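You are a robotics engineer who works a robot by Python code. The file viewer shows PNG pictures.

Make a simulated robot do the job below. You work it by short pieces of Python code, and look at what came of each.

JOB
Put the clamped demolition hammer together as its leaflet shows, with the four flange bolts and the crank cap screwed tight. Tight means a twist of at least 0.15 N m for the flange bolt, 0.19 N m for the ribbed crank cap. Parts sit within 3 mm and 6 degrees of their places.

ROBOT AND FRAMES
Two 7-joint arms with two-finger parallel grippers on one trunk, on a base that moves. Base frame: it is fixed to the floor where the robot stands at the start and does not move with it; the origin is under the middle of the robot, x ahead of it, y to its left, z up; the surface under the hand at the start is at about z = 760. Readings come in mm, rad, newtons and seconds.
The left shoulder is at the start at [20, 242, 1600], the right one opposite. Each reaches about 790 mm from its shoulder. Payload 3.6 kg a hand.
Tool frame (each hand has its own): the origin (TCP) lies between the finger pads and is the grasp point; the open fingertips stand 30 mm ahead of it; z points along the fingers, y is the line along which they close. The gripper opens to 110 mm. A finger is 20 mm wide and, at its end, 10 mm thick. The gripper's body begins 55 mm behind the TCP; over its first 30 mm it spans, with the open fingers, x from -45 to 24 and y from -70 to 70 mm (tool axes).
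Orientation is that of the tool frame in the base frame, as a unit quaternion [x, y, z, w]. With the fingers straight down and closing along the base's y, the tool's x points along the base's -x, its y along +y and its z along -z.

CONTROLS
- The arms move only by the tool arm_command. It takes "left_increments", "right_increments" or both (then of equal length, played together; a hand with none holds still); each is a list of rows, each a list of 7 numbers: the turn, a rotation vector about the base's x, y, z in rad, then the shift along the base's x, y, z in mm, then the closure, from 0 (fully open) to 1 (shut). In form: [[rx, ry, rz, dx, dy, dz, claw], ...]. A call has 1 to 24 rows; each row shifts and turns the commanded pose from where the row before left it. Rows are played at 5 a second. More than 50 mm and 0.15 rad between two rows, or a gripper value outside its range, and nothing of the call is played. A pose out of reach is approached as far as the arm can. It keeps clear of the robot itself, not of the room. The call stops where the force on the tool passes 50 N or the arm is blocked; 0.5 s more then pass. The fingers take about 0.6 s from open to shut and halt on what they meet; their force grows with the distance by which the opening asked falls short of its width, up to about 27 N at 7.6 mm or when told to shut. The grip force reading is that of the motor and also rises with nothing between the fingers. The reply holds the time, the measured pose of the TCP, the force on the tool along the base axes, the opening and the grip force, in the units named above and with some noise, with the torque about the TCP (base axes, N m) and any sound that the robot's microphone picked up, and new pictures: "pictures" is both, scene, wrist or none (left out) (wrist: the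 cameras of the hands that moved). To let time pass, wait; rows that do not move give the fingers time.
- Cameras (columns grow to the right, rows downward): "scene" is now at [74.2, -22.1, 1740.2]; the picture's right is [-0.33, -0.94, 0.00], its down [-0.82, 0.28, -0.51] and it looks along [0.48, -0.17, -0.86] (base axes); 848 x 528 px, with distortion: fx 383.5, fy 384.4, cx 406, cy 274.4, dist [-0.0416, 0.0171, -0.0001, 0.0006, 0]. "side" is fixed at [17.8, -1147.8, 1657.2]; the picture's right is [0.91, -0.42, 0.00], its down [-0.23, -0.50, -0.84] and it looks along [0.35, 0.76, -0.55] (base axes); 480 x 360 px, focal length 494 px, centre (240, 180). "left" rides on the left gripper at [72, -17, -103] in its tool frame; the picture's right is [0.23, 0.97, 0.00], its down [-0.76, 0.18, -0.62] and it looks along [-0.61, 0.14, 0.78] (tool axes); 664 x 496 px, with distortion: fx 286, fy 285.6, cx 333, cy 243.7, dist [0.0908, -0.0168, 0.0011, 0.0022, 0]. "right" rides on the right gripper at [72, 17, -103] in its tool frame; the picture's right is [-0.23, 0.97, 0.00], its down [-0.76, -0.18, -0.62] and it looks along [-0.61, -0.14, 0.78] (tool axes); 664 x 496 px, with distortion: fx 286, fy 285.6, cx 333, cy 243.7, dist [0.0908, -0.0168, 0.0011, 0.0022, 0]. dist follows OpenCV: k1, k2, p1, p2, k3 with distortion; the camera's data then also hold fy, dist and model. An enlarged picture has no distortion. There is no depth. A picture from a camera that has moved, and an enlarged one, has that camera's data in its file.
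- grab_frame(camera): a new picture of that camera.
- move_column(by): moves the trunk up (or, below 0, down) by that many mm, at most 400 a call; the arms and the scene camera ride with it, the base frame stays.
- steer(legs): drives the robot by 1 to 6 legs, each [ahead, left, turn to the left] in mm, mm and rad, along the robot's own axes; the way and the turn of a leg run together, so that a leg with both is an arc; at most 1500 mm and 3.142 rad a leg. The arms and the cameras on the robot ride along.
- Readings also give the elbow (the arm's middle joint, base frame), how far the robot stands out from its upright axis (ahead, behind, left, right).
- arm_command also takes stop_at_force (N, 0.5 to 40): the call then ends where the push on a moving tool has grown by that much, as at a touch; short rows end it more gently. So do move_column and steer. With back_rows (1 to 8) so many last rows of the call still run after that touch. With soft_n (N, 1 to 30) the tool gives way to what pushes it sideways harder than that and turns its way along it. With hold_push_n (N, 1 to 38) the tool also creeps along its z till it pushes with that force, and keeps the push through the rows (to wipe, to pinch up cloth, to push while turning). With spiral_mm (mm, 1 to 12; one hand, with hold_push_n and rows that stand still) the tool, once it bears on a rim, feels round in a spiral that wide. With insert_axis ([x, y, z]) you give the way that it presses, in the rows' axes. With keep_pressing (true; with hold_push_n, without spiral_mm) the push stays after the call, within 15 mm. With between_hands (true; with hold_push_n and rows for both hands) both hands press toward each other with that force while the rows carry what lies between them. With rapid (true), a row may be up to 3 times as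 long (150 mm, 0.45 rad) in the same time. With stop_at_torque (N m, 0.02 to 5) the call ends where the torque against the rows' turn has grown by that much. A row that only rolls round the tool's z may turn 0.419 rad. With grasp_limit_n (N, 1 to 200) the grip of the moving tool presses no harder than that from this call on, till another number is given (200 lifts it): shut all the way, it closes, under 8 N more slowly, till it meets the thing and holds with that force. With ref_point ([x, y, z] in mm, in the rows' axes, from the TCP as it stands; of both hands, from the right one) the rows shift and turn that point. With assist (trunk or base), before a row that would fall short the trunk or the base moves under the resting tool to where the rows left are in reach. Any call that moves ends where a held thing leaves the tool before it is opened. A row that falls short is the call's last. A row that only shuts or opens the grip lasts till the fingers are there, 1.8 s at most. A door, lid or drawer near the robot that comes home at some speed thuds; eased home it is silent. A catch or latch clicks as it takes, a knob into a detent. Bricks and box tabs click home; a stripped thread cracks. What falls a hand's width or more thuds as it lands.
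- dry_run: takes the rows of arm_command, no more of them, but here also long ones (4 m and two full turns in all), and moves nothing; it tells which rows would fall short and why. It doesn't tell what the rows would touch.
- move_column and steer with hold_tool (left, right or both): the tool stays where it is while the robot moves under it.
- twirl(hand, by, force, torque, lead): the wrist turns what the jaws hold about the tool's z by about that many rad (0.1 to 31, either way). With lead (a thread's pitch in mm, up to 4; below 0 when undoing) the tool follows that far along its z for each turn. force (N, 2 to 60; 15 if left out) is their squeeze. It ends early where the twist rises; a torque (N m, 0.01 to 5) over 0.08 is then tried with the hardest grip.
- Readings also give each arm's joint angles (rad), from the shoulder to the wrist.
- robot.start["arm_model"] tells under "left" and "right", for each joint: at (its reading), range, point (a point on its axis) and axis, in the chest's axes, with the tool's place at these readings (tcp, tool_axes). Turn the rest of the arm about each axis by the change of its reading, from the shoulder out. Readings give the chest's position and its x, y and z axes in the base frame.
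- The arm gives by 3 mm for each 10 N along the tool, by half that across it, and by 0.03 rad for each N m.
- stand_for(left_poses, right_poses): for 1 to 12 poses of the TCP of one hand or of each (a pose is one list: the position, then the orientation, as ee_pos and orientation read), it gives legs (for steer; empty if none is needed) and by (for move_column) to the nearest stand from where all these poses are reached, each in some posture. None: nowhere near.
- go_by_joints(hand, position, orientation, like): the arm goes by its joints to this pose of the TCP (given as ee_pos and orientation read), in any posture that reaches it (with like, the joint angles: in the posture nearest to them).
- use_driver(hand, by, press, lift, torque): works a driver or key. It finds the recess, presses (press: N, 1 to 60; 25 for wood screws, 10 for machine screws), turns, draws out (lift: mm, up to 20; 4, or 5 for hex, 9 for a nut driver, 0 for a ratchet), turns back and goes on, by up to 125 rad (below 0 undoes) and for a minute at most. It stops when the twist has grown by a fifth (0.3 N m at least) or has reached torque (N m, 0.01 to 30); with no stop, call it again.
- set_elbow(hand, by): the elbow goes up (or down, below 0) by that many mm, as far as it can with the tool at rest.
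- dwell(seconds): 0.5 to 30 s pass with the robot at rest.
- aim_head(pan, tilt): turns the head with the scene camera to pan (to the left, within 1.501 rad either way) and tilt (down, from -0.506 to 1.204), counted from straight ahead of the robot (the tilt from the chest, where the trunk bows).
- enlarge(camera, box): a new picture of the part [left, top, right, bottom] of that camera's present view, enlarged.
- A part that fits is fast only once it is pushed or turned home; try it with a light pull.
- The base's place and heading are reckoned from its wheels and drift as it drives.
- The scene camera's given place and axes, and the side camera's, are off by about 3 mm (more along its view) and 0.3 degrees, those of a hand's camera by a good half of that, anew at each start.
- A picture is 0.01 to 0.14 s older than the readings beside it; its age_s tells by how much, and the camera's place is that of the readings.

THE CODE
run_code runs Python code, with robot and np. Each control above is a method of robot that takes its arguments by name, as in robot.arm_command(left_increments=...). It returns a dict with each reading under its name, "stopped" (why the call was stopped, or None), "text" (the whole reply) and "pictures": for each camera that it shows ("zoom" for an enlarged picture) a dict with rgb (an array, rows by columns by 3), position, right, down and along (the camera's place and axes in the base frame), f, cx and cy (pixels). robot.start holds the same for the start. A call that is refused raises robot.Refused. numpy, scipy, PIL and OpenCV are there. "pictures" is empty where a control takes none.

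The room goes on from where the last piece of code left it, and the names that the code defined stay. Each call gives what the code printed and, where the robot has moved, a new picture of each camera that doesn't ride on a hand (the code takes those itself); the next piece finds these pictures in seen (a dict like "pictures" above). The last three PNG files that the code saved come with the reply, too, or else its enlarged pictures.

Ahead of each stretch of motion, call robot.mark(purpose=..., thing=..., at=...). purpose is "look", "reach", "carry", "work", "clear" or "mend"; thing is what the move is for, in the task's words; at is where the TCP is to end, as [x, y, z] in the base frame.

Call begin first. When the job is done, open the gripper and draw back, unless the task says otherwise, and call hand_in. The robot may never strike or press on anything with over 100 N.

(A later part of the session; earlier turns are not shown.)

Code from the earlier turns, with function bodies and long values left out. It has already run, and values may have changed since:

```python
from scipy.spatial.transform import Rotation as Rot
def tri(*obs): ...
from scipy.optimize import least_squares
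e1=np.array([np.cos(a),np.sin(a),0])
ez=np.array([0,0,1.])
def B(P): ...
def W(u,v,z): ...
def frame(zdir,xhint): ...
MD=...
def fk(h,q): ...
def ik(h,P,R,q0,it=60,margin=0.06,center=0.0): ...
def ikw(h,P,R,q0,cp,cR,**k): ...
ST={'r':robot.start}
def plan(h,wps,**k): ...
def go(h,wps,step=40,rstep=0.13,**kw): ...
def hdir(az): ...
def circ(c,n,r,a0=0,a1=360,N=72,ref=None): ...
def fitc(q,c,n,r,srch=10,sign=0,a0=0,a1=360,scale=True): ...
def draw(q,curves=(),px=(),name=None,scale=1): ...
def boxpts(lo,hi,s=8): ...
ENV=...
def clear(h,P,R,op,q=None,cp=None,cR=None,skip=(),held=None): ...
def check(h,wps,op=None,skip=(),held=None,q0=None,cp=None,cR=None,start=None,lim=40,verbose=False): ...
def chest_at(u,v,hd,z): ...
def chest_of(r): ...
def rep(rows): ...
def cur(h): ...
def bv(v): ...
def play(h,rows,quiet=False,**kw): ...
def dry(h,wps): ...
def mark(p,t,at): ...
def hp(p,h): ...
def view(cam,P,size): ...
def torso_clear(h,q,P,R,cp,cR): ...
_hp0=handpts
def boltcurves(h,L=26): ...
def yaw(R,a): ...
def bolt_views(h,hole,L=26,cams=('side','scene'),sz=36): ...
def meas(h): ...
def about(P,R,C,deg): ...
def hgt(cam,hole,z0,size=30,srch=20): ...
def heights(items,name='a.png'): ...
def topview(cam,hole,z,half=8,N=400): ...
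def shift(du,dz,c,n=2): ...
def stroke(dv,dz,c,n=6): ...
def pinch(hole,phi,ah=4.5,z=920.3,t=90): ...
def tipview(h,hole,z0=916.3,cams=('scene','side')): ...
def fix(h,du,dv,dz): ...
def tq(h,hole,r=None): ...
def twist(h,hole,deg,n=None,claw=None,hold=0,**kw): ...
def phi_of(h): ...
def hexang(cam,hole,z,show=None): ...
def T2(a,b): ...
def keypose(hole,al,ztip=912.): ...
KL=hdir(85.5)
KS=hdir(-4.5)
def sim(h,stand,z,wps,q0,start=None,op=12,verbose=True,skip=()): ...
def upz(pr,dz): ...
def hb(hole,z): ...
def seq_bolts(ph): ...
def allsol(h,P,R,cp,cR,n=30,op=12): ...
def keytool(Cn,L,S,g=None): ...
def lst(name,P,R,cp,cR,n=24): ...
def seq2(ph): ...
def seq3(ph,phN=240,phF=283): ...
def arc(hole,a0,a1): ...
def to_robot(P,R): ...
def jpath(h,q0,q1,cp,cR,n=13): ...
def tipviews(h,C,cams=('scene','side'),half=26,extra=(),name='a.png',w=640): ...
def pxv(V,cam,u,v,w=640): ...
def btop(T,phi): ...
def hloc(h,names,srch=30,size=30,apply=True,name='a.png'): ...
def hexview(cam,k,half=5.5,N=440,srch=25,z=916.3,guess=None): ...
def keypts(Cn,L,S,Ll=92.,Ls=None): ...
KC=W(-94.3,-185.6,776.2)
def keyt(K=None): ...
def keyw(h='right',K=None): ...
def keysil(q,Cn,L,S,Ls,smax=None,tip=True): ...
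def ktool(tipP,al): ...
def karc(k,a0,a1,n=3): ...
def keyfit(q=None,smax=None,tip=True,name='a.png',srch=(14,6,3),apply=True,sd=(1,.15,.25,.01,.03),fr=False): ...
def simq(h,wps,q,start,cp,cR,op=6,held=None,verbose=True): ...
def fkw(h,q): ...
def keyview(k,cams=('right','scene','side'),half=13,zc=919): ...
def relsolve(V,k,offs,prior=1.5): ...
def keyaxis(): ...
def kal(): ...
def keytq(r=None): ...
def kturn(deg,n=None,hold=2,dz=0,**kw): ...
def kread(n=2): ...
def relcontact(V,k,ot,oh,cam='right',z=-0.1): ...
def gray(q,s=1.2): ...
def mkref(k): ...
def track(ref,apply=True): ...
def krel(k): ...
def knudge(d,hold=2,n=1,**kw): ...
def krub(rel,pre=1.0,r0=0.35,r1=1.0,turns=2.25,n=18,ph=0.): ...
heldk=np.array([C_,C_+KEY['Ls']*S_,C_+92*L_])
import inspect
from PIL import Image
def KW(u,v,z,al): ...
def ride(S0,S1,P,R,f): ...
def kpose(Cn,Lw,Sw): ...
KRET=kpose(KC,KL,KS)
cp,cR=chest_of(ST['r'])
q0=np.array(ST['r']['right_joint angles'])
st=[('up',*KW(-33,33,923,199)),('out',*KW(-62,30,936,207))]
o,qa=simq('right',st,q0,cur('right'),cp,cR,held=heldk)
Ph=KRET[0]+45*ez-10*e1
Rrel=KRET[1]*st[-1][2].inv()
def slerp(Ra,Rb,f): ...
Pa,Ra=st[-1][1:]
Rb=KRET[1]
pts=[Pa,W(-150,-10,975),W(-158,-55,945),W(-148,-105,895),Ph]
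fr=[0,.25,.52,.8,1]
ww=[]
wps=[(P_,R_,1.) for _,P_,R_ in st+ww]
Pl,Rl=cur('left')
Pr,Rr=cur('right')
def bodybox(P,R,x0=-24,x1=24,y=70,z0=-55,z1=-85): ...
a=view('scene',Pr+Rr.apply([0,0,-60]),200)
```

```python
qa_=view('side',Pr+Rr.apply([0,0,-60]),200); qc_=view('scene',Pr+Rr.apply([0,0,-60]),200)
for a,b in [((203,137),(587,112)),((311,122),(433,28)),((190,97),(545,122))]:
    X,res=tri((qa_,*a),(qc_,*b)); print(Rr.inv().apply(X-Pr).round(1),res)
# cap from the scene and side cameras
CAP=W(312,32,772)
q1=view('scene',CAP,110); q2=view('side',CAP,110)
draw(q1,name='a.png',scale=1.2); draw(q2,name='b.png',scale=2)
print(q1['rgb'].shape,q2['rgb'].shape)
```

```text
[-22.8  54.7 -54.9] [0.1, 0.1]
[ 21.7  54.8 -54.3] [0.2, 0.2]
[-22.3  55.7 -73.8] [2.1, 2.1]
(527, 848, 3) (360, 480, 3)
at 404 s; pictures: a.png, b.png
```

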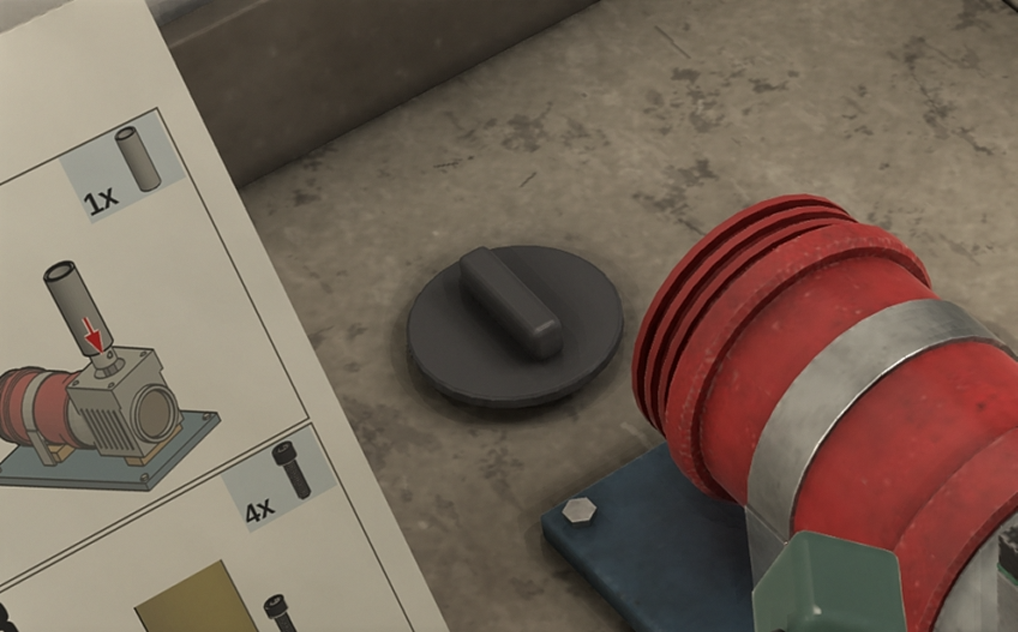

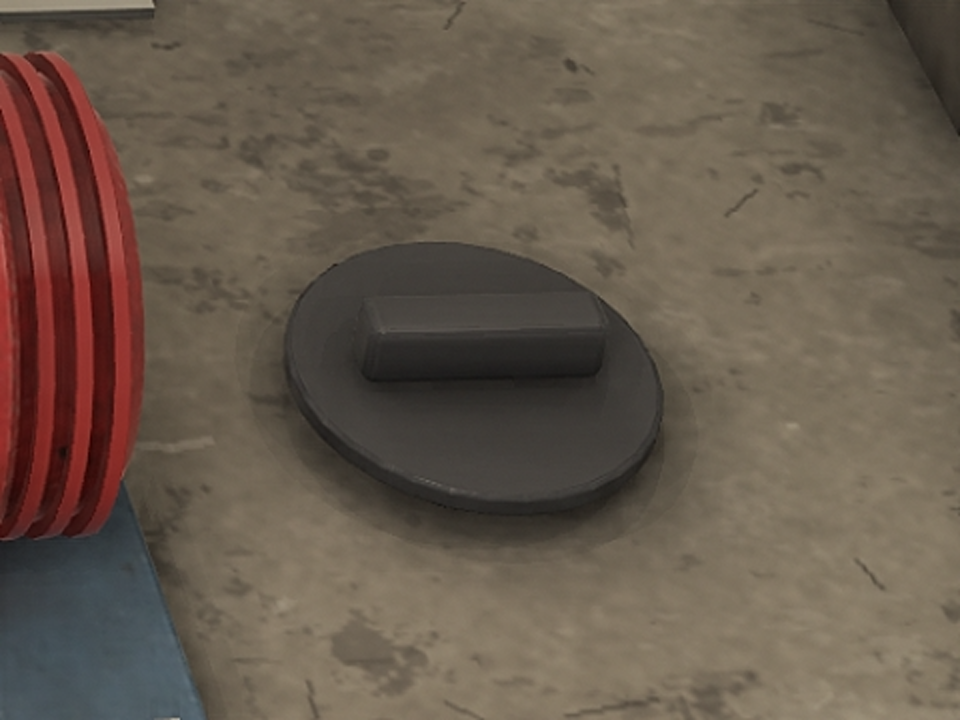

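```python
def handpts(h,op):
    parts=_hp0(h,op); o=op/2
    f=np.concatenate([boxpts([-10,o,0],[10,o+10,30],3),boxpts([-11.5,o,-38],[11.5,o+15,0],5),boxpts([-15,o,-55],[15,o+21,-38],7)])
    parts['fing']=(np.concatenate([f,f*[1,-1,1]]),0)
    parts['body']=(np.concatenate([boxpts([-23,-56,-85],[23,56,-55]),boxpts([-46,-25,-115],[-20,25,-55]),boxpts([-25,-57,-120],[25,57,-75]),circ([0,0,-135],[0,0,1],46,N=24,ref=[1,0,0])]),0)
    return parts
def capmodel(C,az,r=36,rl=46,rw=12,rh=12,th=4,n=ez):
    a=hdir(az); b=np.cross(n,a)
    return [circ(C,n,r,N=48),circ(C-th*n,n,r,N=24),np.array([C+s*rl/2*a+t*rw/2*b+h*n for s in np.linspace(-1,1,7) for t in(-1,1) for h in(0,rh)])]
c1=fitc(q1,W(312,32,772),ez,36,20); c2=fitc(q2,W(312,32,772),ez,36,20); print(c1[:3],c2[:3])
X,res=tri((q1,*c1[0]),(q2,*c2[0])); print(B(X),res)
draw(q1,capmodel(X,-2),px=[c1[3]],name='a.png',scale=1.6); draw(q2,capmodel(X,-2),px=[c2[3]],name='b.png',scale=2)
Image.open('a.png').crop((480,260,900,600)).resize((1050,850),Image.BICUBIC).save('a.png')
```

```text
(array([428.43 , 267.068]), np.float64(1.0077222987652936), 0.5427202067000056) (array([236.191, 183.604]), np.float64(1.0104995026375478), 0.3247828911896533)
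[311.4  31.5 770.5] [0.1, 0.1]
at 404 s; pictures: b.png, a.png
```

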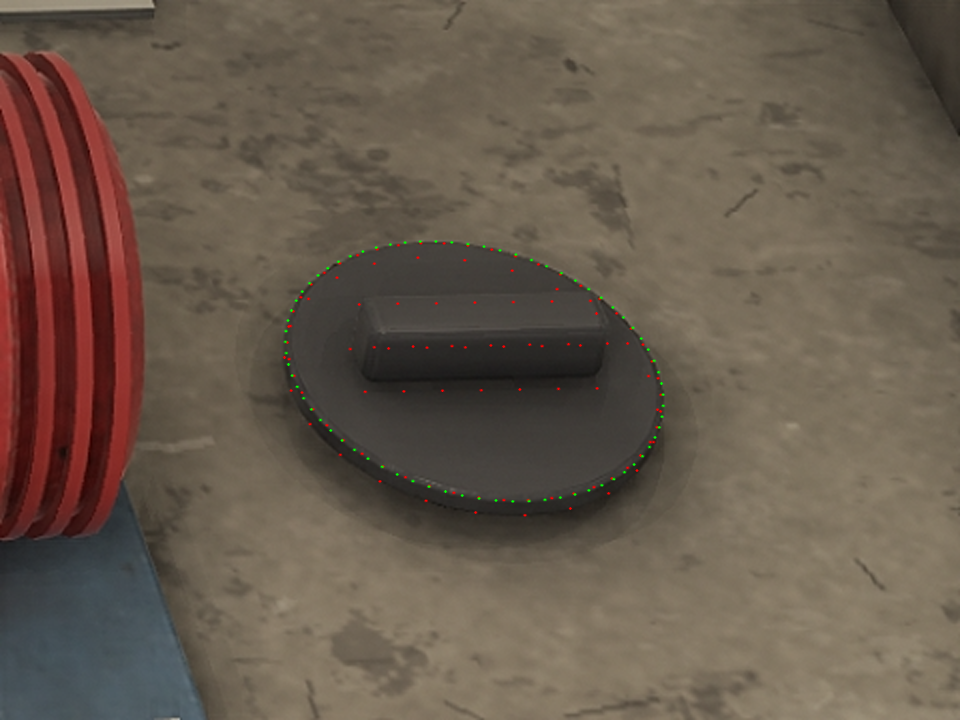

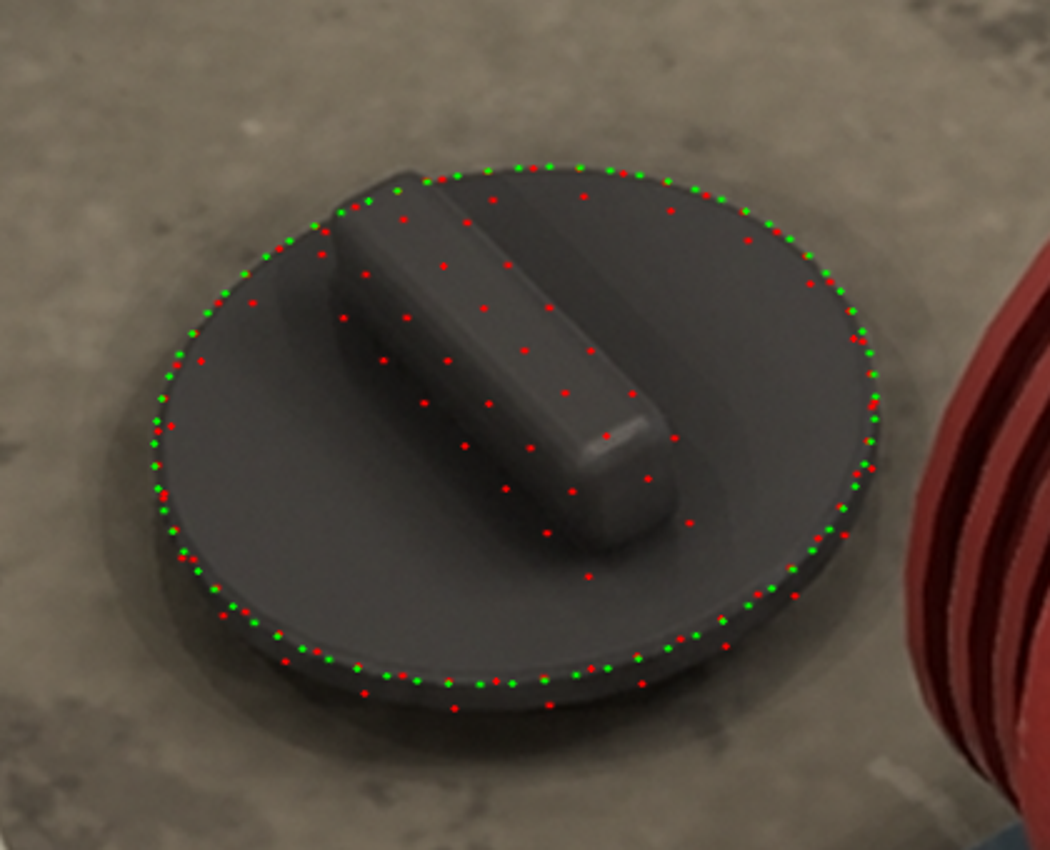

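```python
CAPC=W(311.4,31.5,771.3); CAPAZ=-1.5
Rp=frame(-ez,hdir(CAPAZ)); Pp=CAPC+31.5*ez
print(bv(Rp.as_matrix()[:,0]),list(ENV.keys()))
def Rport(roll): return Rot.from_rotvec(np.radians(roll)*e1)*frame(e1,ez)
Pport=W(-90,0,833.5)
for S_,z in [((-370,70,35),1230),((-360,70,30),1200),((-370,90,40),1250),((-360,60,40),1280),((-350,80,30),1200)]:
    c_=chest_at(*S_,z); so=allsol('right',Pp,Rp,*c_,n=24,op=30); print(S_,z,'sh',B(c_[0]+c_[1]@MD['right']['pt'][1]).round(),len(so))
    for q,tc,cl,mg in sorted(so,key=lambda x:-x[2])[::3][:5]: print('   ',q.round(2),round(tc),round(cl),round(mg,2),'el',B(c_[0]+c_[1]@fk('right',q)[2][3]).round())
```

```text
[ 1.    -0.026  0.   ] ['table', 'wall', 'house', 'motor', 'plate', 'leaf', 'rack', 'bolts', 'key', 'panel', 'cap', 'barrel', 'stand']
(-370, 70, 35) 1230 sh [-186.  -96. 1228.] 7
    [ 1.38  0.74 -1.93  0.91  2.06 -1.17 -2.03] 219 45 0.64 el [ 116. -118. 1145.]
    [ 0.99  0.72 -1.03  0.91  1.6  -1.55 -1.93] 195 40 0.88 el [  88. -131. 1080.]
    [ 0.84  0.6  -0.58  0.91  1.35 -1.75 -1.95] 178 29 0.88 el [  69. -117. 1046.]
(-360, 70, 30) 1200 sh [-184. -107. 1198.] 9
    [ 1.38  0.71 -1.72  1.01 -1.97  1.35  0.49] 217 50 0.85 el [ 116. -144. 1113.]
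    [ 1.67  0.59 -2.4   1.01  2.36 -1.01 -2.08] 221 44 0.17 el [ 128. -108. 1168.]
    [ 1.71  0.55 -2.51  1.01 -1.2   0.96  0.5 ] 220 42 0.06 el [ 128.  -99. 1175.]
(-370, 90, 40) 1250 sh [-175.  -62. 1248.] 7
    [ 1.54  0.77 -2.51  0.97 -1.13  0.84  0.44] 229 47 0.06 el [ 134.  -71. 1197.]
    [ 0.82  0.85 -0.92  0.97 -2.42  1.49  0.31] 198 27 0.44 el [  90. -125. 1093.]
    [ 0.68  0.73 -0.49  0.97  1.37 -1.68 -1.99] 185 17 0.94 el [  70. -113. 1060.]
(-360, 60, 40) 1280 sh [-170.  -96. 1279.] 13
    [ 1.41  0.64 -2.5   0.81 -1.02  0.84  0.41] 212 58 0.07 el [ 130.  -68. 1196.]
    [ 1.08  0.77 -1.56  0.81 -1.93  1.19  0.45] 202 50 0.78 el [ 113. -113. 1147.]
    [ 1.41  0.15  2.49  0.81  0.81  0.92 -0.38] 170 26 0.08 el [  95.   41. 1185.]
    [ 0.73  0.61 -0.55  0.81 -2.79  1.57  0.17] 174 25 0.07 el [  74. -108. 1084.]
    [ 0.68  0.54 -0.33  0.81  1.13 -1.65 -2.08] 166 16 0.78 el [  64.  -98. 1071.]
(-350, 80, 30) 1200 sh [-174.  -97. 1198.] 7
    [ 1.07  0.73 -1.11  1.1   1.65 -1.64 -1.8 ] 202 50 1.06 el [ 102. -156. 1060.]
    [ 1.54  0.73 -2.05  1.1   2.06 -1.17 -1.92] 226 48 0.52 el [ 132. -138. 1145.]
    [ 0.78  0.44 -0.29  1.1   1.22 -2.07 -1.86] 160 19 0.8 el [  58. -109.  988.]
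at 404 s; pictures: none, as the robot has not moved
```

```python
for S_,z in [((-480,150,25),1230),((-520,120,25),1230),((-450,200,25),1230),((-500,170,15),1230),((-560,100,30),1230),((-480,180,35),1230)]:
    c_=chest_at(*S_,z); so=allsol('right',Pport,Rport(0),*c_,n=24,op=30); print(S_,z,'sh',B(c_[0]+c_[1]@MD['right']['pt'][1]).round(),len(so))
    for sg in(1,-1):
      for q,tc,cl,mg in sorted([s for s in so if s[0][5]*sg>0],key=lambda x:-min(x[1]/100,x[3]*2))[:2]: print('   ',q.round(2),round(tc),round(cl),round(mg,2),'el',B(c_[0]+c_[1]@fk('right',q)[2][3]).round())
```

```text
(-480, 150, 25) 1230 sh [-327.  -45. 1228.] 12
    [ 0.19  0.84 -1.48  1.89  1.05  2.3   1.26] 91 88 0.57 el [-218. -229.  999.]
    [-0.63 -0.08 -0.    1.89  0.57  0.68  2.25] 14 88 0.32 el [-509. -101.  979.]
    [ 0.15  0.84 -1.42  1.89 -0.47 -2.25 -0.25] 91 88 0.61 el [-225. -232.  998.]
    [ 0.07  0.83 -1.32  1.89 -0.57 -2.15 -0.32] 91 88 0.63 el [-240. -237.  996.]
(-520, 120, 25) 1230 sh [-367.  -75. 1228.] 10
    [-0.4   0.33 -0.41  1.84  1.1   1.13  1.67] 71 88 0.68 el [-440. -209.  954.]
    [-0.49 -0.03 -0.08  1.84  0.8   0.69  2.  ] 19 88 0.38 el [-509. -130.  954.]
    [ 0.21  0.78 -1.35  1.84 -0.51 -2.09 -0.39] 104 89 0.68 el [-255. -243.  989.]
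    [ 0.01  0.73 -1.07  1.84 -0.75 -1.86 -0.56] 101 88 0.68 el [-298. -251.  978.]
(-450, 200, 25) 1230 sh [-297.    5. 1228.] 15
    [-0.76  0.13 -0.06  1.91  0.69  0.88  2.19] 59 89 0.39 el [-478. -122. 1006.]
    [-0.76  0.04  0.01  1.91  0.58  0.79  2.31] 51 88 0.39 el [-492.  -98. 1005.]
    [-0.14  0.9  -1.21  1.91 -0.68 -2.14 -0.23] 104 89 0.6 el [-240. -220. 1018.]
    [-0.16  0.9  -1.18  1.91 -0.7  -2.12 -0.25] 104 88 0.6 el [-244. -221. 1017.]
(-500, 170, 15) 1230 sh [-383.  -49. 1228.] 12
    [ 0.02  0.76 -1.08  1.84  1.25  1.65  1.53] 109 88 0.68 el [-341. -240.  984.]
    [-0.18  0.65 -0.8   1.84  1.22  1.39  1.61] 107 89 0.68 el [-392. -229.  972.]
    [ 0.5   0.82 -1.72  1.84 -0.39 -2.14 -0.26] 118 88 0.67 el [-247. -227. 1010.]
    [-0.01  0.75 -1.05  1.84 -0.93 -1.62 -0.64] 109 88 0.67 el [-347. -240.  982.]
(-560, 100, 30) 1230 sh [-391.  -81. 1228.] 10
    [-0.33  0.37 -0.39  1.81  1.19  1.21  1.61] 93 88 0.71 el [-428. -220.  950.]
    [ 0.25  0.81 -1.32  1.81 -0.4  -2.12 -0.34] 132 89 0.71 el [-252. -239.  995.]
    [ 0.04  0.74 -1.03  1.81 -0.65 -1.88 -0.53] 127 88 0.71 el [-295. -249.  981.]
(-480, 180, 35) 1230 sh [-296.   14. 1228.] 16
    [-0.75  0.36 -0.23  1.91  0.93  1.3   1.87] 84 88 0.4 el [-403. -189. 1015.]
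    [ 0.09  0.96 -1.53  1.91  0.75  2.76  1.07] 111 88 0.1 el [-161. -182. 1024.]
    [-0.5   0.77 -0.74  1.91 -0.88 -1.94 -0.33] 107 88 0.6 el [-275. -220. 1022.]
    [-0.69  0.54 -0.4   1.91 -1.25 -1.54 -0.5 ] 97 88 0.46 el [-355. -210. 1018.]
at 404 s; pictures: none, as the robot has not moved
```

```python
def wristpath(h,qa,qb,pts,cp,cR,n=12):
    """wrist joints run linearly, the arm keeps the TCP on a spline through pts"""
    from scipy.interpolate import CubicSpline
    sp=CubicSpline(np.linspace(0,1,len(pts)),np.array(pts),bc_type='natural'); out=[]
    for f in np.linspace(0,1,n+1)[1:]:
        ql=qa+f*(qb-qa)
        def res(x): q=np.r_[x,ql[4:]]; return np.r_[cp+cR@fk(h,q)[0]-sp(f),(x-ql[:4])*8]
        q=np.r_[least_squares(res,ql[:4]).x,ql[4:]]; p,rm=fk(h,q)[:2]; out.append((q,cp+cR@p,Rot.from_matrix(cR@rm)))
    return out
cp,cR=chest_of(ST['r'])
KH=KRET[0]+22*ez-3*e1
qb,e=ikw('right',KH+20*ez-8*e1,KRET[1],np.array([0.2,1.1,-0.8,1.42,1.24,-0.55,-1.28]),cp,cR)
wp=wristpath('right',qa,qb,[Pa,W(-128,-35,1000),W(-118,-85,980),W(-112,-122,915),KH+20*ez-8*e1],cp,cR)
for q,P_,R_ in wp:
    cl=clear('right',P_,R_,6,q,cp,cR,held=heldk)[0]; print(q.round(2),B(P_).round(),'z',bv(R_.as_matrix()[:,2]).round(2),round(cl[0]),cl[1:],round(torso_clear('right',q,P_,R_,cp,cR)))
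wps=[(*st[1][1:],1.)]+[(P_,R_,1.) for q,P_,R_ in wp]+[(KH,KRET[1],1.)]
qq=check('right',[(*st[0][1:],1.)]+wps,op=6,held=heldk,lim=50,verbose=True)
rows=plan('right',[(*st[0][1:],1.)]+wps,step=40,rstep=.14); print(len(rows))
print(robot.dry_run(right_increments=rep(plan('right',[(*st[0][1:],1.)]+wps,step=60,rstep=.2,ease=False)))['text'])
```

```text
[ 0.    0.67 -0.73  2.05  1.63  2.1  -0.88] [-123.    5.  989.] z [ 0.5  -0.81 -0.31] 43 ('held', 'barrel') 135
[-0.09  0.78 -0.72  2.03  1.59  1.87 -0.92] [-126.  -16.  996.] z [ 0.64 -0.76 -0.16] 50 ('held', 'barrel') 144
[-0.17  0.9  -0.7   2.    1.55  1.63 -0.96] [-128.  -35. 1000.] z [ 0.77 -0.64 -0.05] 58 ('held', 'barrel') 168
[-0.23  1.05 -0.69  1.94  1.52  1.4  -1.  ] [-126.  -53.  999.] z [ 0.89 -0.46 -0.01] 68 ('held', 'barrel') 199
[-0.2   1.23 -0.76  1.87  1.48  1.16 -1.04] [-122.  -70.  992.] z [ 0.97 -0.22 -0.07] 75 ('held', 'barrel') 218
[-0.13  1.34 -0.83  1.8   1.45  0.92 -1.08] [-118.  -85.  980.] z [ 0.98 -0.06 -0.2 ] 79 ('fing', 'barrel') 231
[-0.08  1.37 -0.85  1.72  1.41  0.69 -1.12] [-115. -100.  962.] z [ 0.94  0.03 -0.33] 74 ('fing', 'barrel') 234
[-0.03  1.36 -0.84  1.65  1.37  0.45 -1.16] [-113. -112.  939.] z [ 0.88  0.06 -0.47] 69 ('held', 'barrel') 234
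[ 0.01  1.33 -0.82  1.58  1.34  0.22 -1.2 ] [-112. -122.  915.] z [ 0.8   0.07 -0.59] 58 ('held', 'barrel') 230
[ 0.07  1.27 -0.81  1.52  1.3  -0.02 -1.24] [-112. -128.  890.] z [ 0.71  0.06 -0.7 ] 63 ('held', 'house') 224
[ 0.12  1.2  -0.8   1.46  1.27 -0.25 -1.28] [-112. -132.  865.] z [ 0.6   0.04 -0.8 ] 52 ('fing', 'key') 216
[ 0.19  1.12 -0.79  1.38  1.23 -0.49 -1.32] [-113. -134.  840.] z [ 0.48 -0.   -0.88] 28 ('fing', 'key') 208
0 [-92.6  35.4 969. ] [ 0.18  0.44 -0.7   1.88  1.57  2.41 -0.88] el [-387.   37. 1057.] 
4 [-121.2   10.8  986.6] [ 0.07  0.68 -0.8   2.05  1.63  2.23 -0.86] el [-428.  -21. 1087.] 
8 [-125.8  -11.8  994.8] [ 0.05  0.84 -0.89  2.04  1.59  2.05 -0.91] el [-442.  -56. 1116.] 
12 [-127.6  -31.7  999.3] [ 0.04  0.99 -0.98  2.    1.56  1.87 -0.95] el [-450.  -85. 1149.] 
16 [-126.4  -48.6  999.1] [ 0.05  1.12 -1.05  1.95  1.53  1.66 -0.99] el [-454. -108. 1183.] 
20 [-123.6  -62.9  994.9] [ 0.08  1.24 -1.12  1.9   1.51  1.43 -1.03] el [-454. -125. 1216.] 
24 [-119.9  -77.3  986. ] [ 0.12  1.34 -1.16  1.83  1.48  1.16 -1.07] el [-454. -136. 1245.] 
28 [-115.9  -94.   968.6] [ 0.18  1.4  -1.17  1.75  1.45  0.86 -1.11] el [-452. -141. 1263.] 
32 [-112.8 -112.3  939.1] [ 0.25  1.4  -1.18  1.65  1.42  0.53 -1.18] el [-447. -142. 1264.] 
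36 [-111.9 -126.3  897.5] [ 0.32  1.33 -1.17  1.54  1.49  0.15 -1.37] el [-435. -138. 1249.] 
40 [-112.7 -132.8  850.8] [ 1.18  1.18 -2.24  1.42  2.39  0.12 -2.22] el [-352. -132. 1266.] 
ik err 0.001 q [ 1.14  1.06 -2.27  1.28  2.43  0.09 -2.22]
   ('fing', 'key') (7.1, [-105.0, -134.0, 820.0])
   ('held', 'barrel') (16.8, [-93.0, 35.0, 969.0])
   ('held', 'key') (17.6, [-105.0, -134.0, 820.0])
   ('fing', 'table') (27.6, [-105.0, -134.0, 820.0])
   ('held', 'house') (31.5, [-93.0, 35.0, 969.0])
   ('held', 'table') (38.1, [-105.0, -134.0, 820.0])
   ('held', 'plate') (41.6, [-105.0, -134.0, 820.0])
   ('fing', 'barrel') (44.3, [-93.0, 35.0, 969.0])
31
every row is in reach
at 404 s; pictures: scene, side
```

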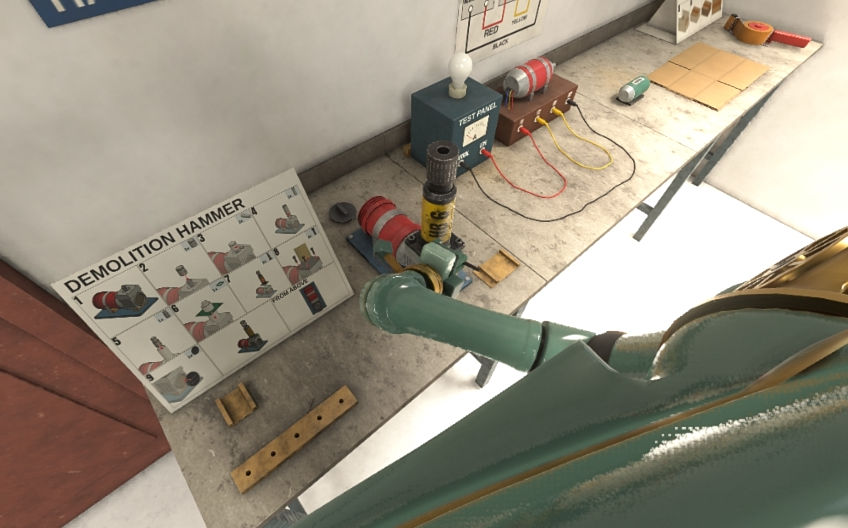

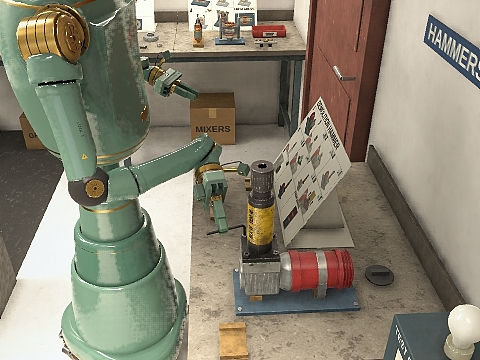

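```python
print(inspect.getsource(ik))
def nullv(h,q): p,r,PP,A=fk(h,q); return np.linalg.svd(np.concatenate([np.cross(A,p-PP).T/300,A.T]))[2][-1]
def wristpath2(h,qa,like,pts,Rend,cp,cR,n=14,ease=lambda f:f):
    from scipy.interpolate import CubicSpline
    sp=CubicSpline(np.linspace(0,1,len(pts)),np.array(pts),bc_type='natural'); qb,e=ikw(h,pts[-1],Rend,np.array(like),cp,cR)
    for it in range(8):
        out=[]; qp=qa.copy()
        for f in np.linspace(0,1,n+1)[1:]:
            w=(qa+ease(f)*(qb-qa))[4:]
            def res(x): q=np.r_[x,w]; return np.r_[cp+cR@fk(h,q)[0]-sp(f),300*nullv(h,(q+qp)/2)@(q-qp)*np.sign(nullv(h,(q+qp)/2)[2]),(x-qp[:4])*3]
            q=np.r_[least_squares(res,qp[:4]).x,w]; p,rm=fk(h,q)[:2]; out.append((q,cp+cR@p,Rot.from_matrix(cR@rm))); qp=q
        def r2(y): p,rm=fk(h,np.r_[qp[:4],y])[:2]; return (Rot.from_matrix(cR@rm)*Rend.inv()).as_rotvec()
        err=np.linalg.norm(r2(qp[4:]))
        if err<.004: break
        qb=np.r_[qp[:4],qp[4:]+.8*(least_squares(r2,qp[4:]).x-qp[4:])]
    print('it',it,'err',round(err,4)); return out
KH0=KH+14*ez-6*e1
wp=wristpath2('right',qa,qb,[Pa,W(-128,-35,995),W(-118,-85,970),W(-112,-122,908),KH0],KRET[1],cp,cR)
for q,P_,R_ in wp:
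    cl=clear('right',P_,R_,6,q,cp,cR,held=heldk)[0]; print(q.round(2),B(P_).round(),'z',bv(R_.as_matrix()[:,2]).round(2),round(cl[0]),cl[1:],round(torso_clear('right',q,P_,R_,cp,cR)))
wps=[(*st[1][1:],1.)]+[(P_,R_,1.) for q,P_,R_ in wp]+[(KH,KRET[1],1.)]
qq=check('right',[(*st[0][1:],1.)]+wps,op=6,held=heldk,lim=40,verbose=True)
```

```text
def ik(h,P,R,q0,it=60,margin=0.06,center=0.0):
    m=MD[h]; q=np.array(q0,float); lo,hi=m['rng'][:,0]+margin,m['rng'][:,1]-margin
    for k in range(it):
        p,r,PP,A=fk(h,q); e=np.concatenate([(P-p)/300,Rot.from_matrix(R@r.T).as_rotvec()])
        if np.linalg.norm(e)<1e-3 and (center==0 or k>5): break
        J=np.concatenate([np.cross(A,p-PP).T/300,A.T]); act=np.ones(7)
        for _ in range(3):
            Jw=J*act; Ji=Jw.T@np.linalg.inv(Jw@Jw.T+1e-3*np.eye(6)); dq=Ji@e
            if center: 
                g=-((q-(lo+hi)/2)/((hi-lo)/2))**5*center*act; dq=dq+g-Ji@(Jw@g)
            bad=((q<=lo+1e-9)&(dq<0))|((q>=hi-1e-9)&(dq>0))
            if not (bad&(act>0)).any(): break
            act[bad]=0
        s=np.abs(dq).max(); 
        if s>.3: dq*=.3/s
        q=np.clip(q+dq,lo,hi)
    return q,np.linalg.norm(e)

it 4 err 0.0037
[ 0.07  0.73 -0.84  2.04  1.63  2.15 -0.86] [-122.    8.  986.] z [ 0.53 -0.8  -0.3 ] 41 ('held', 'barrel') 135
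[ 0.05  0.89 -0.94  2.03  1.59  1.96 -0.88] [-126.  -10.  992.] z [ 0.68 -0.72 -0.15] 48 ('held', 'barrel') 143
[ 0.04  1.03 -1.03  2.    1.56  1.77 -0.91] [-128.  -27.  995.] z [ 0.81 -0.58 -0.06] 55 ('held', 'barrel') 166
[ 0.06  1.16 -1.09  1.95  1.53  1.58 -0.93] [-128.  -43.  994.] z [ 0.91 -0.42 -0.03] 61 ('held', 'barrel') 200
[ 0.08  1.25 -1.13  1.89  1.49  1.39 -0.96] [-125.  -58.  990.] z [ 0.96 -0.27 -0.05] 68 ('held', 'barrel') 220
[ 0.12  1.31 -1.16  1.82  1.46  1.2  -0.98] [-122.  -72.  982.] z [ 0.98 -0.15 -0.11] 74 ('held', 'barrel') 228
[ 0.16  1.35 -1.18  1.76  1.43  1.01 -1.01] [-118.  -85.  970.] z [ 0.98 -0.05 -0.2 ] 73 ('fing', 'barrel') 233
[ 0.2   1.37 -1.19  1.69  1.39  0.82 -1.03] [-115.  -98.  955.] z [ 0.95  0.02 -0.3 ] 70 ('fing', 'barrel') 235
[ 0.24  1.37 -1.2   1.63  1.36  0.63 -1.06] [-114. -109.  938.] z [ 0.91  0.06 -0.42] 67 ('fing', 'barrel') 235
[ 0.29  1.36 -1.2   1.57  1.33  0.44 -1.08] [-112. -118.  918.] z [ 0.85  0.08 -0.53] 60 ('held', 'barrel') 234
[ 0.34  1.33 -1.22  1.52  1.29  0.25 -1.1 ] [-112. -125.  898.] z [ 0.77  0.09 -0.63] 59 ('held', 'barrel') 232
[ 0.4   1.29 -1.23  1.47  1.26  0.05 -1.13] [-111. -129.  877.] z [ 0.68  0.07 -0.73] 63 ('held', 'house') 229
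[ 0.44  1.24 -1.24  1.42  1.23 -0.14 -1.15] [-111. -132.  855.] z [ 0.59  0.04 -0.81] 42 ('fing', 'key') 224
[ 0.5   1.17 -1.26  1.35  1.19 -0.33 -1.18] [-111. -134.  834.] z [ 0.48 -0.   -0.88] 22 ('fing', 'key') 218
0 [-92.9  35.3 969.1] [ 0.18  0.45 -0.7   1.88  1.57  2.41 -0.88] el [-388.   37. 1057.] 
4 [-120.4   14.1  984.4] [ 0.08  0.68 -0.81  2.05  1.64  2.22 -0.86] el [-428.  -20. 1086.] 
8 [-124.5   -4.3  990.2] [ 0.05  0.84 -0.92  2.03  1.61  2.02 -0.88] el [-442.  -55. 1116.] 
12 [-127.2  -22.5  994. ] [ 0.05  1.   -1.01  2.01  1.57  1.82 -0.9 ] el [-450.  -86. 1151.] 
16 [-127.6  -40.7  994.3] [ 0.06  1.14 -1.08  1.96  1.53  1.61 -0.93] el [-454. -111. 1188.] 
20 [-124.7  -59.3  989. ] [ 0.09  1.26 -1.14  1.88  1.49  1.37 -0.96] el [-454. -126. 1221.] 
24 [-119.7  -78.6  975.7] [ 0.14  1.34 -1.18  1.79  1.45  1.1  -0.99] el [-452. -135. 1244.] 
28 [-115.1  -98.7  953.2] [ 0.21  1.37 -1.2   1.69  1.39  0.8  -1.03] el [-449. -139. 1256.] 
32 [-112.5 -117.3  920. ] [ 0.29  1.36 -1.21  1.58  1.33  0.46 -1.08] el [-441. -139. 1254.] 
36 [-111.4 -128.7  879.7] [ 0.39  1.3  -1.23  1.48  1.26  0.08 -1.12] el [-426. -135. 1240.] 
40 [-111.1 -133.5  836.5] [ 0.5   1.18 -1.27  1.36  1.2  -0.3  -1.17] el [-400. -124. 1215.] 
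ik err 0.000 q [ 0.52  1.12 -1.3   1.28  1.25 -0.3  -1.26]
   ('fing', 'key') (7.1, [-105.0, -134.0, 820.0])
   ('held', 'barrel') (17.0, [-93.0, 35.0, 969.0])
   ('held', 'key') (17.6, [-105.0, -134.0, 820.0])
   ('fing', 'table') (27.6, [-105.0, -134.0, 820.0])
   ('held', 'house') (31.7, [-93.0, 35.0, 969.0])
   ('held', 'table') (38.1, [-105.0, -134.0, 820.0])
at 404 s; pictures: none, as the robot has not moved
```

```python
mark('carry','hex key',KRET[0])
r=play('right',twist('right',keyaxis(),4.5,n=1)+[[0,0,0,0,0,2.6,1.]]*4,stop_at_force=8)
krel('NL')
if not r['stopped']:
    rows=plan('right',wps,step=42,rstep=.145); print(len(rows))
    k=len(rows)-24
    if k>0: r=play('right',rows[:k],quiet=True)
    if not r['stopped']: r=play('right',rows[max(k,0):])
    keyfit(name='k.png')
    def cradle(): return [np.array([W(u,v,z) for u in(-99,-40) for v,z in((-95,763),(-111,773),(-119,773),(-185,773),(-193,773))]),np.array([KC+t*KL for t in np.linspace(0,90,10)]+[KC+t*KS for t in(10,20,32)])]
    V=tipviews('right',W(-85,-148,785),cams=('right','scene','side'),half=70,extra=cradle())
```

```text
right t 405.3 B [-88.3  36.2 967.1] z [ 0.257 -0.84  -0.479] x [ 0.954  0.3   -0.015] Fb [ 0.7 -0.6 -0.7] Tb [-0.01  0.02 -0.02] open 5.4 grip 27.2 q [ 0.19  0.43 -0.7   1.84  1.57  2.41 -0.88] el [-379.   43. 1056.] 
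tip-head L 0.07 N -0.62 z 6.79 S [ 0.001  0.001 -1.   ] al 199.2
30
right t 412.1 B [-104.9 -133.5  819.7] z [ 0.479 -0.001 -0.878] x [-0.06  -0.998 -0.032] Fb [ 0.4  0.1 -0.5] Tb [0.   0.   0.04] open 5.4 grip 26.9 q [ 0.64  1.13 -1.48  1.27  1.26 -0.23 -1.22] el [-377. -118. 1212.] 
key d [0.29 0.03 0.05] [-0.61  0.48] edge -0.19 rms 0.72 tip [ 52.84 -28.14  38.33] L [-0.999  0.     0.043] S [ 0.021 -0.873  0.487]
at 412 s; pictures: scene, side, k.png, a.png
```

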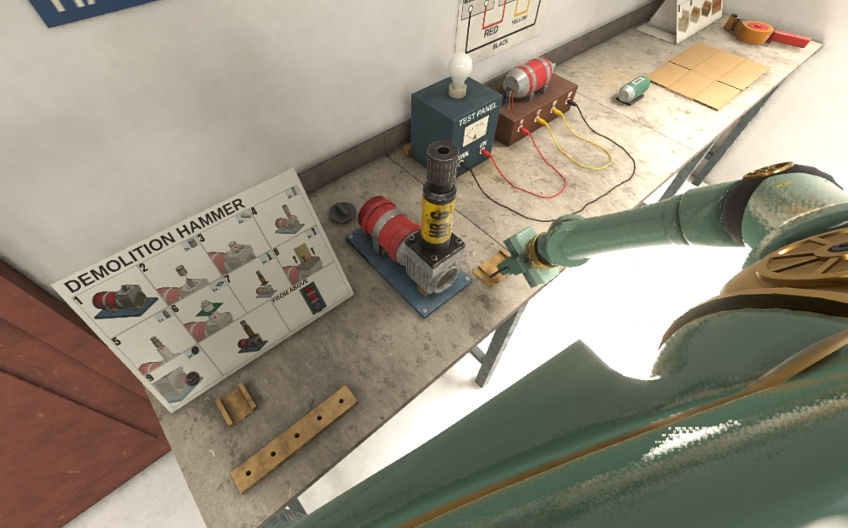

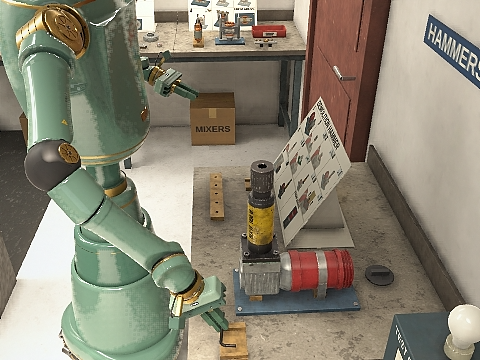

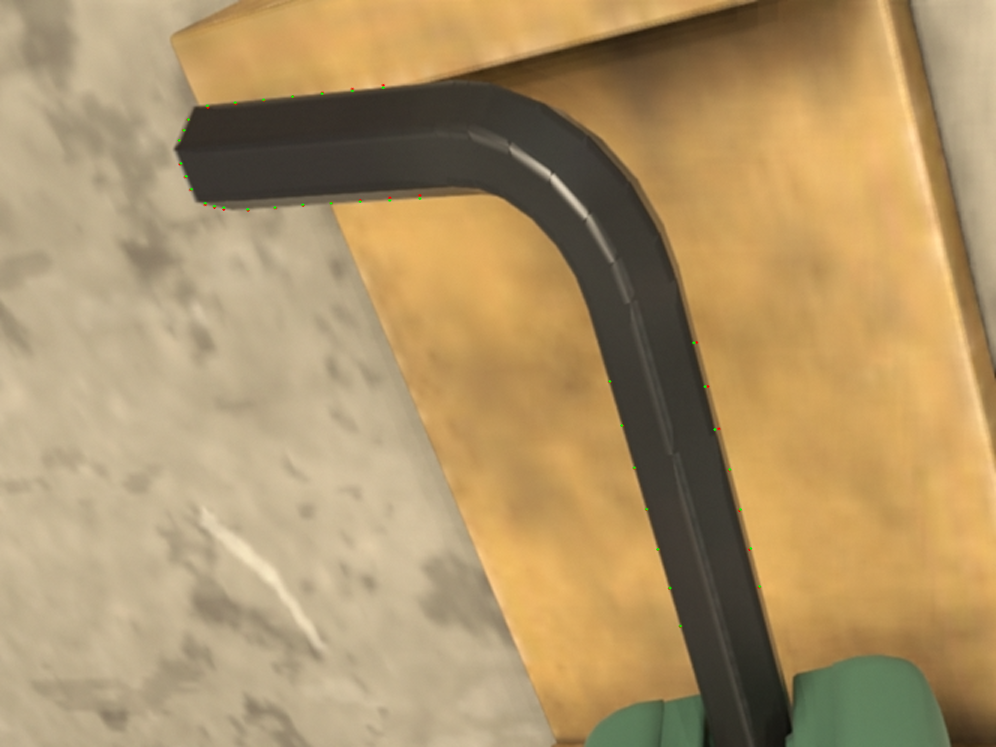

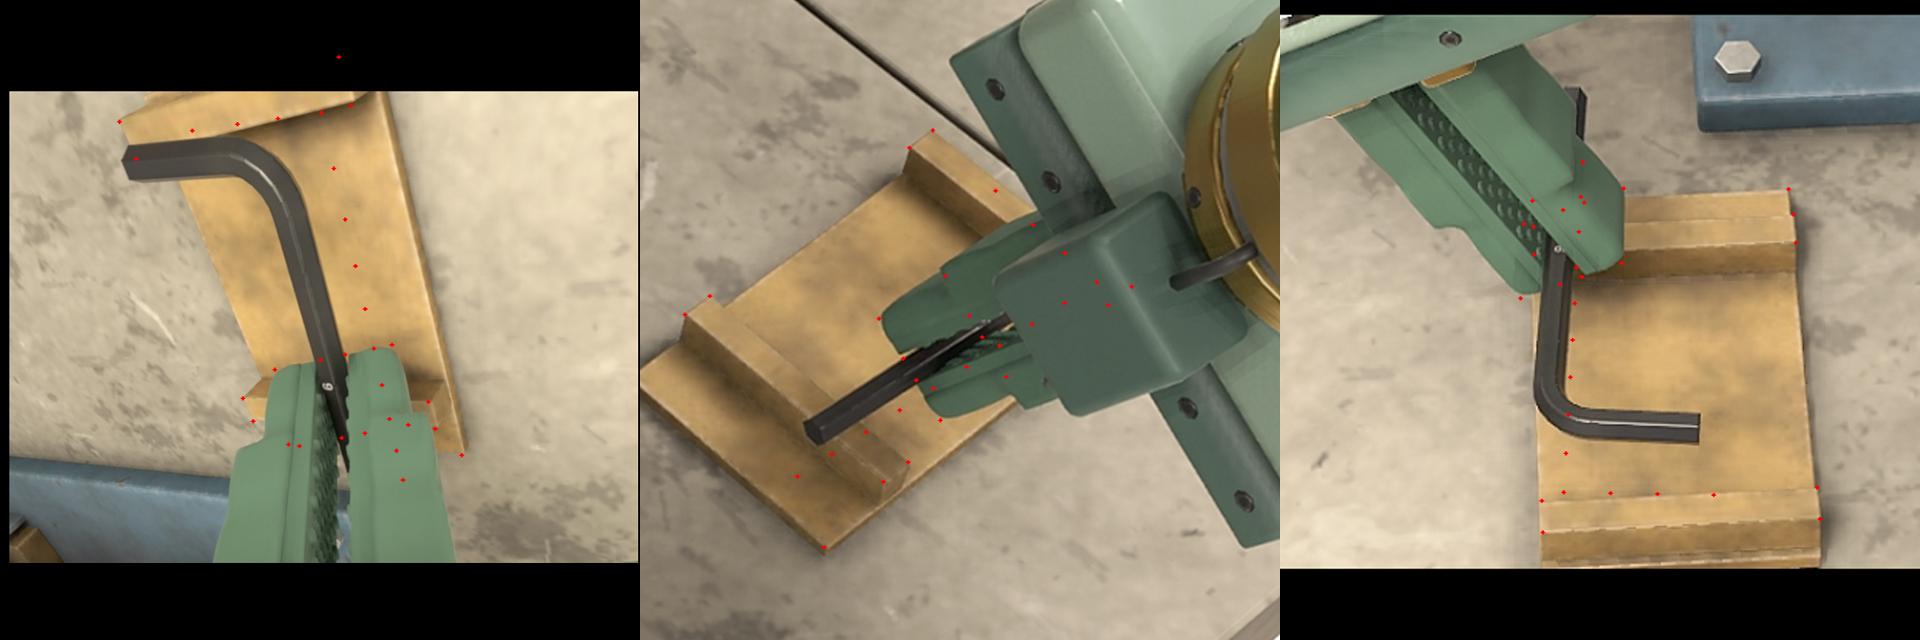

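```python
KPUT=kpose(W(-92.8,-187.3,776.0),KL,KS); print(B(KPUT[0]))
r=go('right',[(KPUT[0]+4*ez,KPUT[1],1.,3),(KPUT[0],KPUT[1],1.,3)],stop_at_force=2.5)
Cw,Lw,Sw=keyw(); print(B(Cw),bv(Lw),bv(Sw))
V=tipviews('right',W(-85,-148,778),cams=('right','scene','side'),half=60,extra=cradle()[:1])
```

```text
[-100.8 -135.3  797.7]
right t 413.8 B [-101.3 -135.4  798.2] z [ 0.49   0.005 -0.872] x [-0.058 -0.998 -0.038] Fb [0.7 0.4 1.8] Tb [-0.02 -0.02 -0.03] open 5.4 grip 26.9 q [ 0.67  1.06 -1.56  1.15  1.52 -0.14 -1.5 ] el [-360. -104. 1197.] 
[ -93.3 -187.3  776.4] [0.079 0.997 0.001] [ 0.997 -0.079  0.002]
at 414 s; pictures: scene, side, a.png
```

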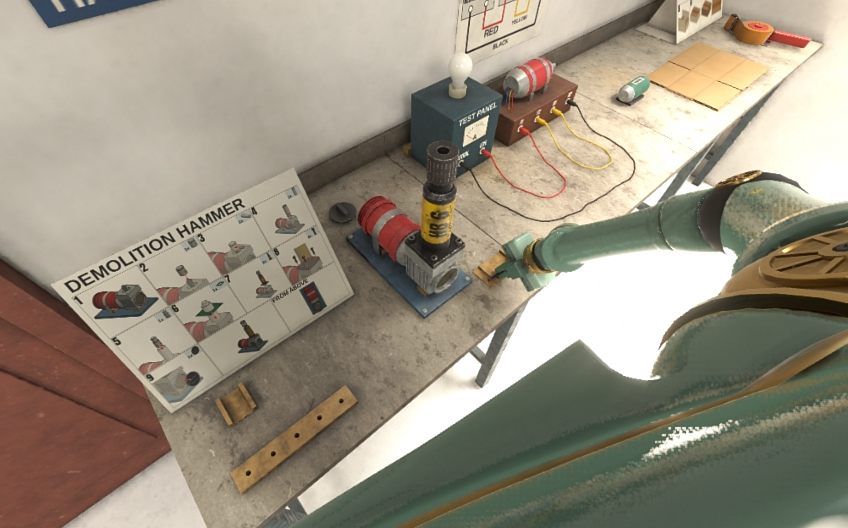

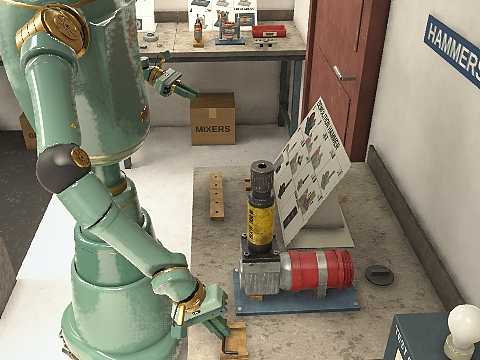

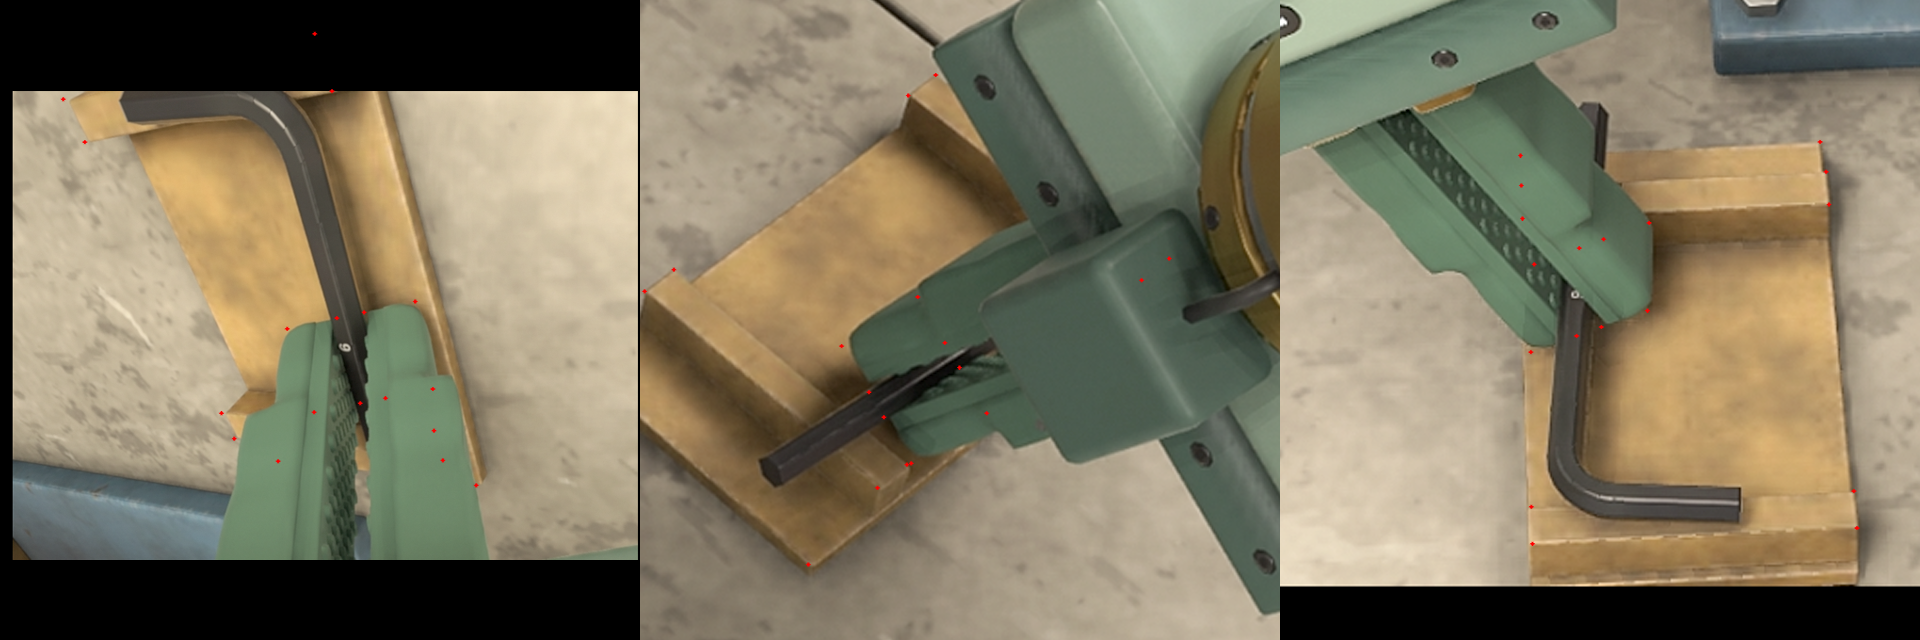

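```python
import re
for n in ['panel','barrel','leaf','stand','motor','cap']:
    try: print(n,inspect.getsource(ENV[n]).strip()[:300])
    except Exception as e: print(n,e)
q=view('scene',W(300,-340,900),420); 
def boxB(u0,u1,v0,v1,z0,z1): return np.array([W(u,v,z) for u in(u0,u1) for v in(v0,v1) for z in(z0,z1)])
draw(q,[boxB(195,400,-440,-235,760,960)],name='a.png')
q=view('side',W(300,-340,900),420); draw(q,[boxB(195,400,-440,-235,760,960)],name='b.png',scale=1.5)
```

```text
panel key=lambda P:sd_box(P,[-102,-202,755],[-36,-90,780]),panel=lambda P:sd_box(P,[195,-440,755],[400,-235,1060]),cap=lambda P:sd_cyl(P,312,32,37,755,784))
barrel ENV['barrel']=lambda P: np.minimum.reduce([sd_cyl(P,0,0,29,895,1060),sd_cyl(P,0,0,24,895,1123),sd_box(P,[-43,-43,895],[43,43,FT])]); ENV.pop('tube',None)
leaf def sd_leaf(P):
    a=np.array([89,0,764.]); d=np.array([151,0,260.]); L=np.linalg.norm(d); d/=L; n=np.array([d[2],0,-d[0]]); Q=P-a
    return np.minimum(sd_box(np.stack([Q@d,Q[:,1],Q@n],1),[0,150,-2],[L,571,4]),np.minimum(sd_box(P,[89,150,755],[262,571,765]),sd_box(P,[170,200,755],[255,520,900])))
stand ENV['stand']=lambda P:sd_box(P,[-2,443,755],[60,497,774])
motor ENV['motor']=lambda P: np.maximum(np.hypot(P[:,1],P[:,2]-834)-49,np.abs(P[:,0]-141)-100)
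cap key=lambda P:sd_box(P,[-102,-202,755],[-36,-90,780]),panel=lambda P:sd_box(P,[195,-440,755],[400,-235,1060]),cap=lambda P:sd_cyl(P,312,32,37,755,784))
at 414 s; pictures: a.png, b.png
```

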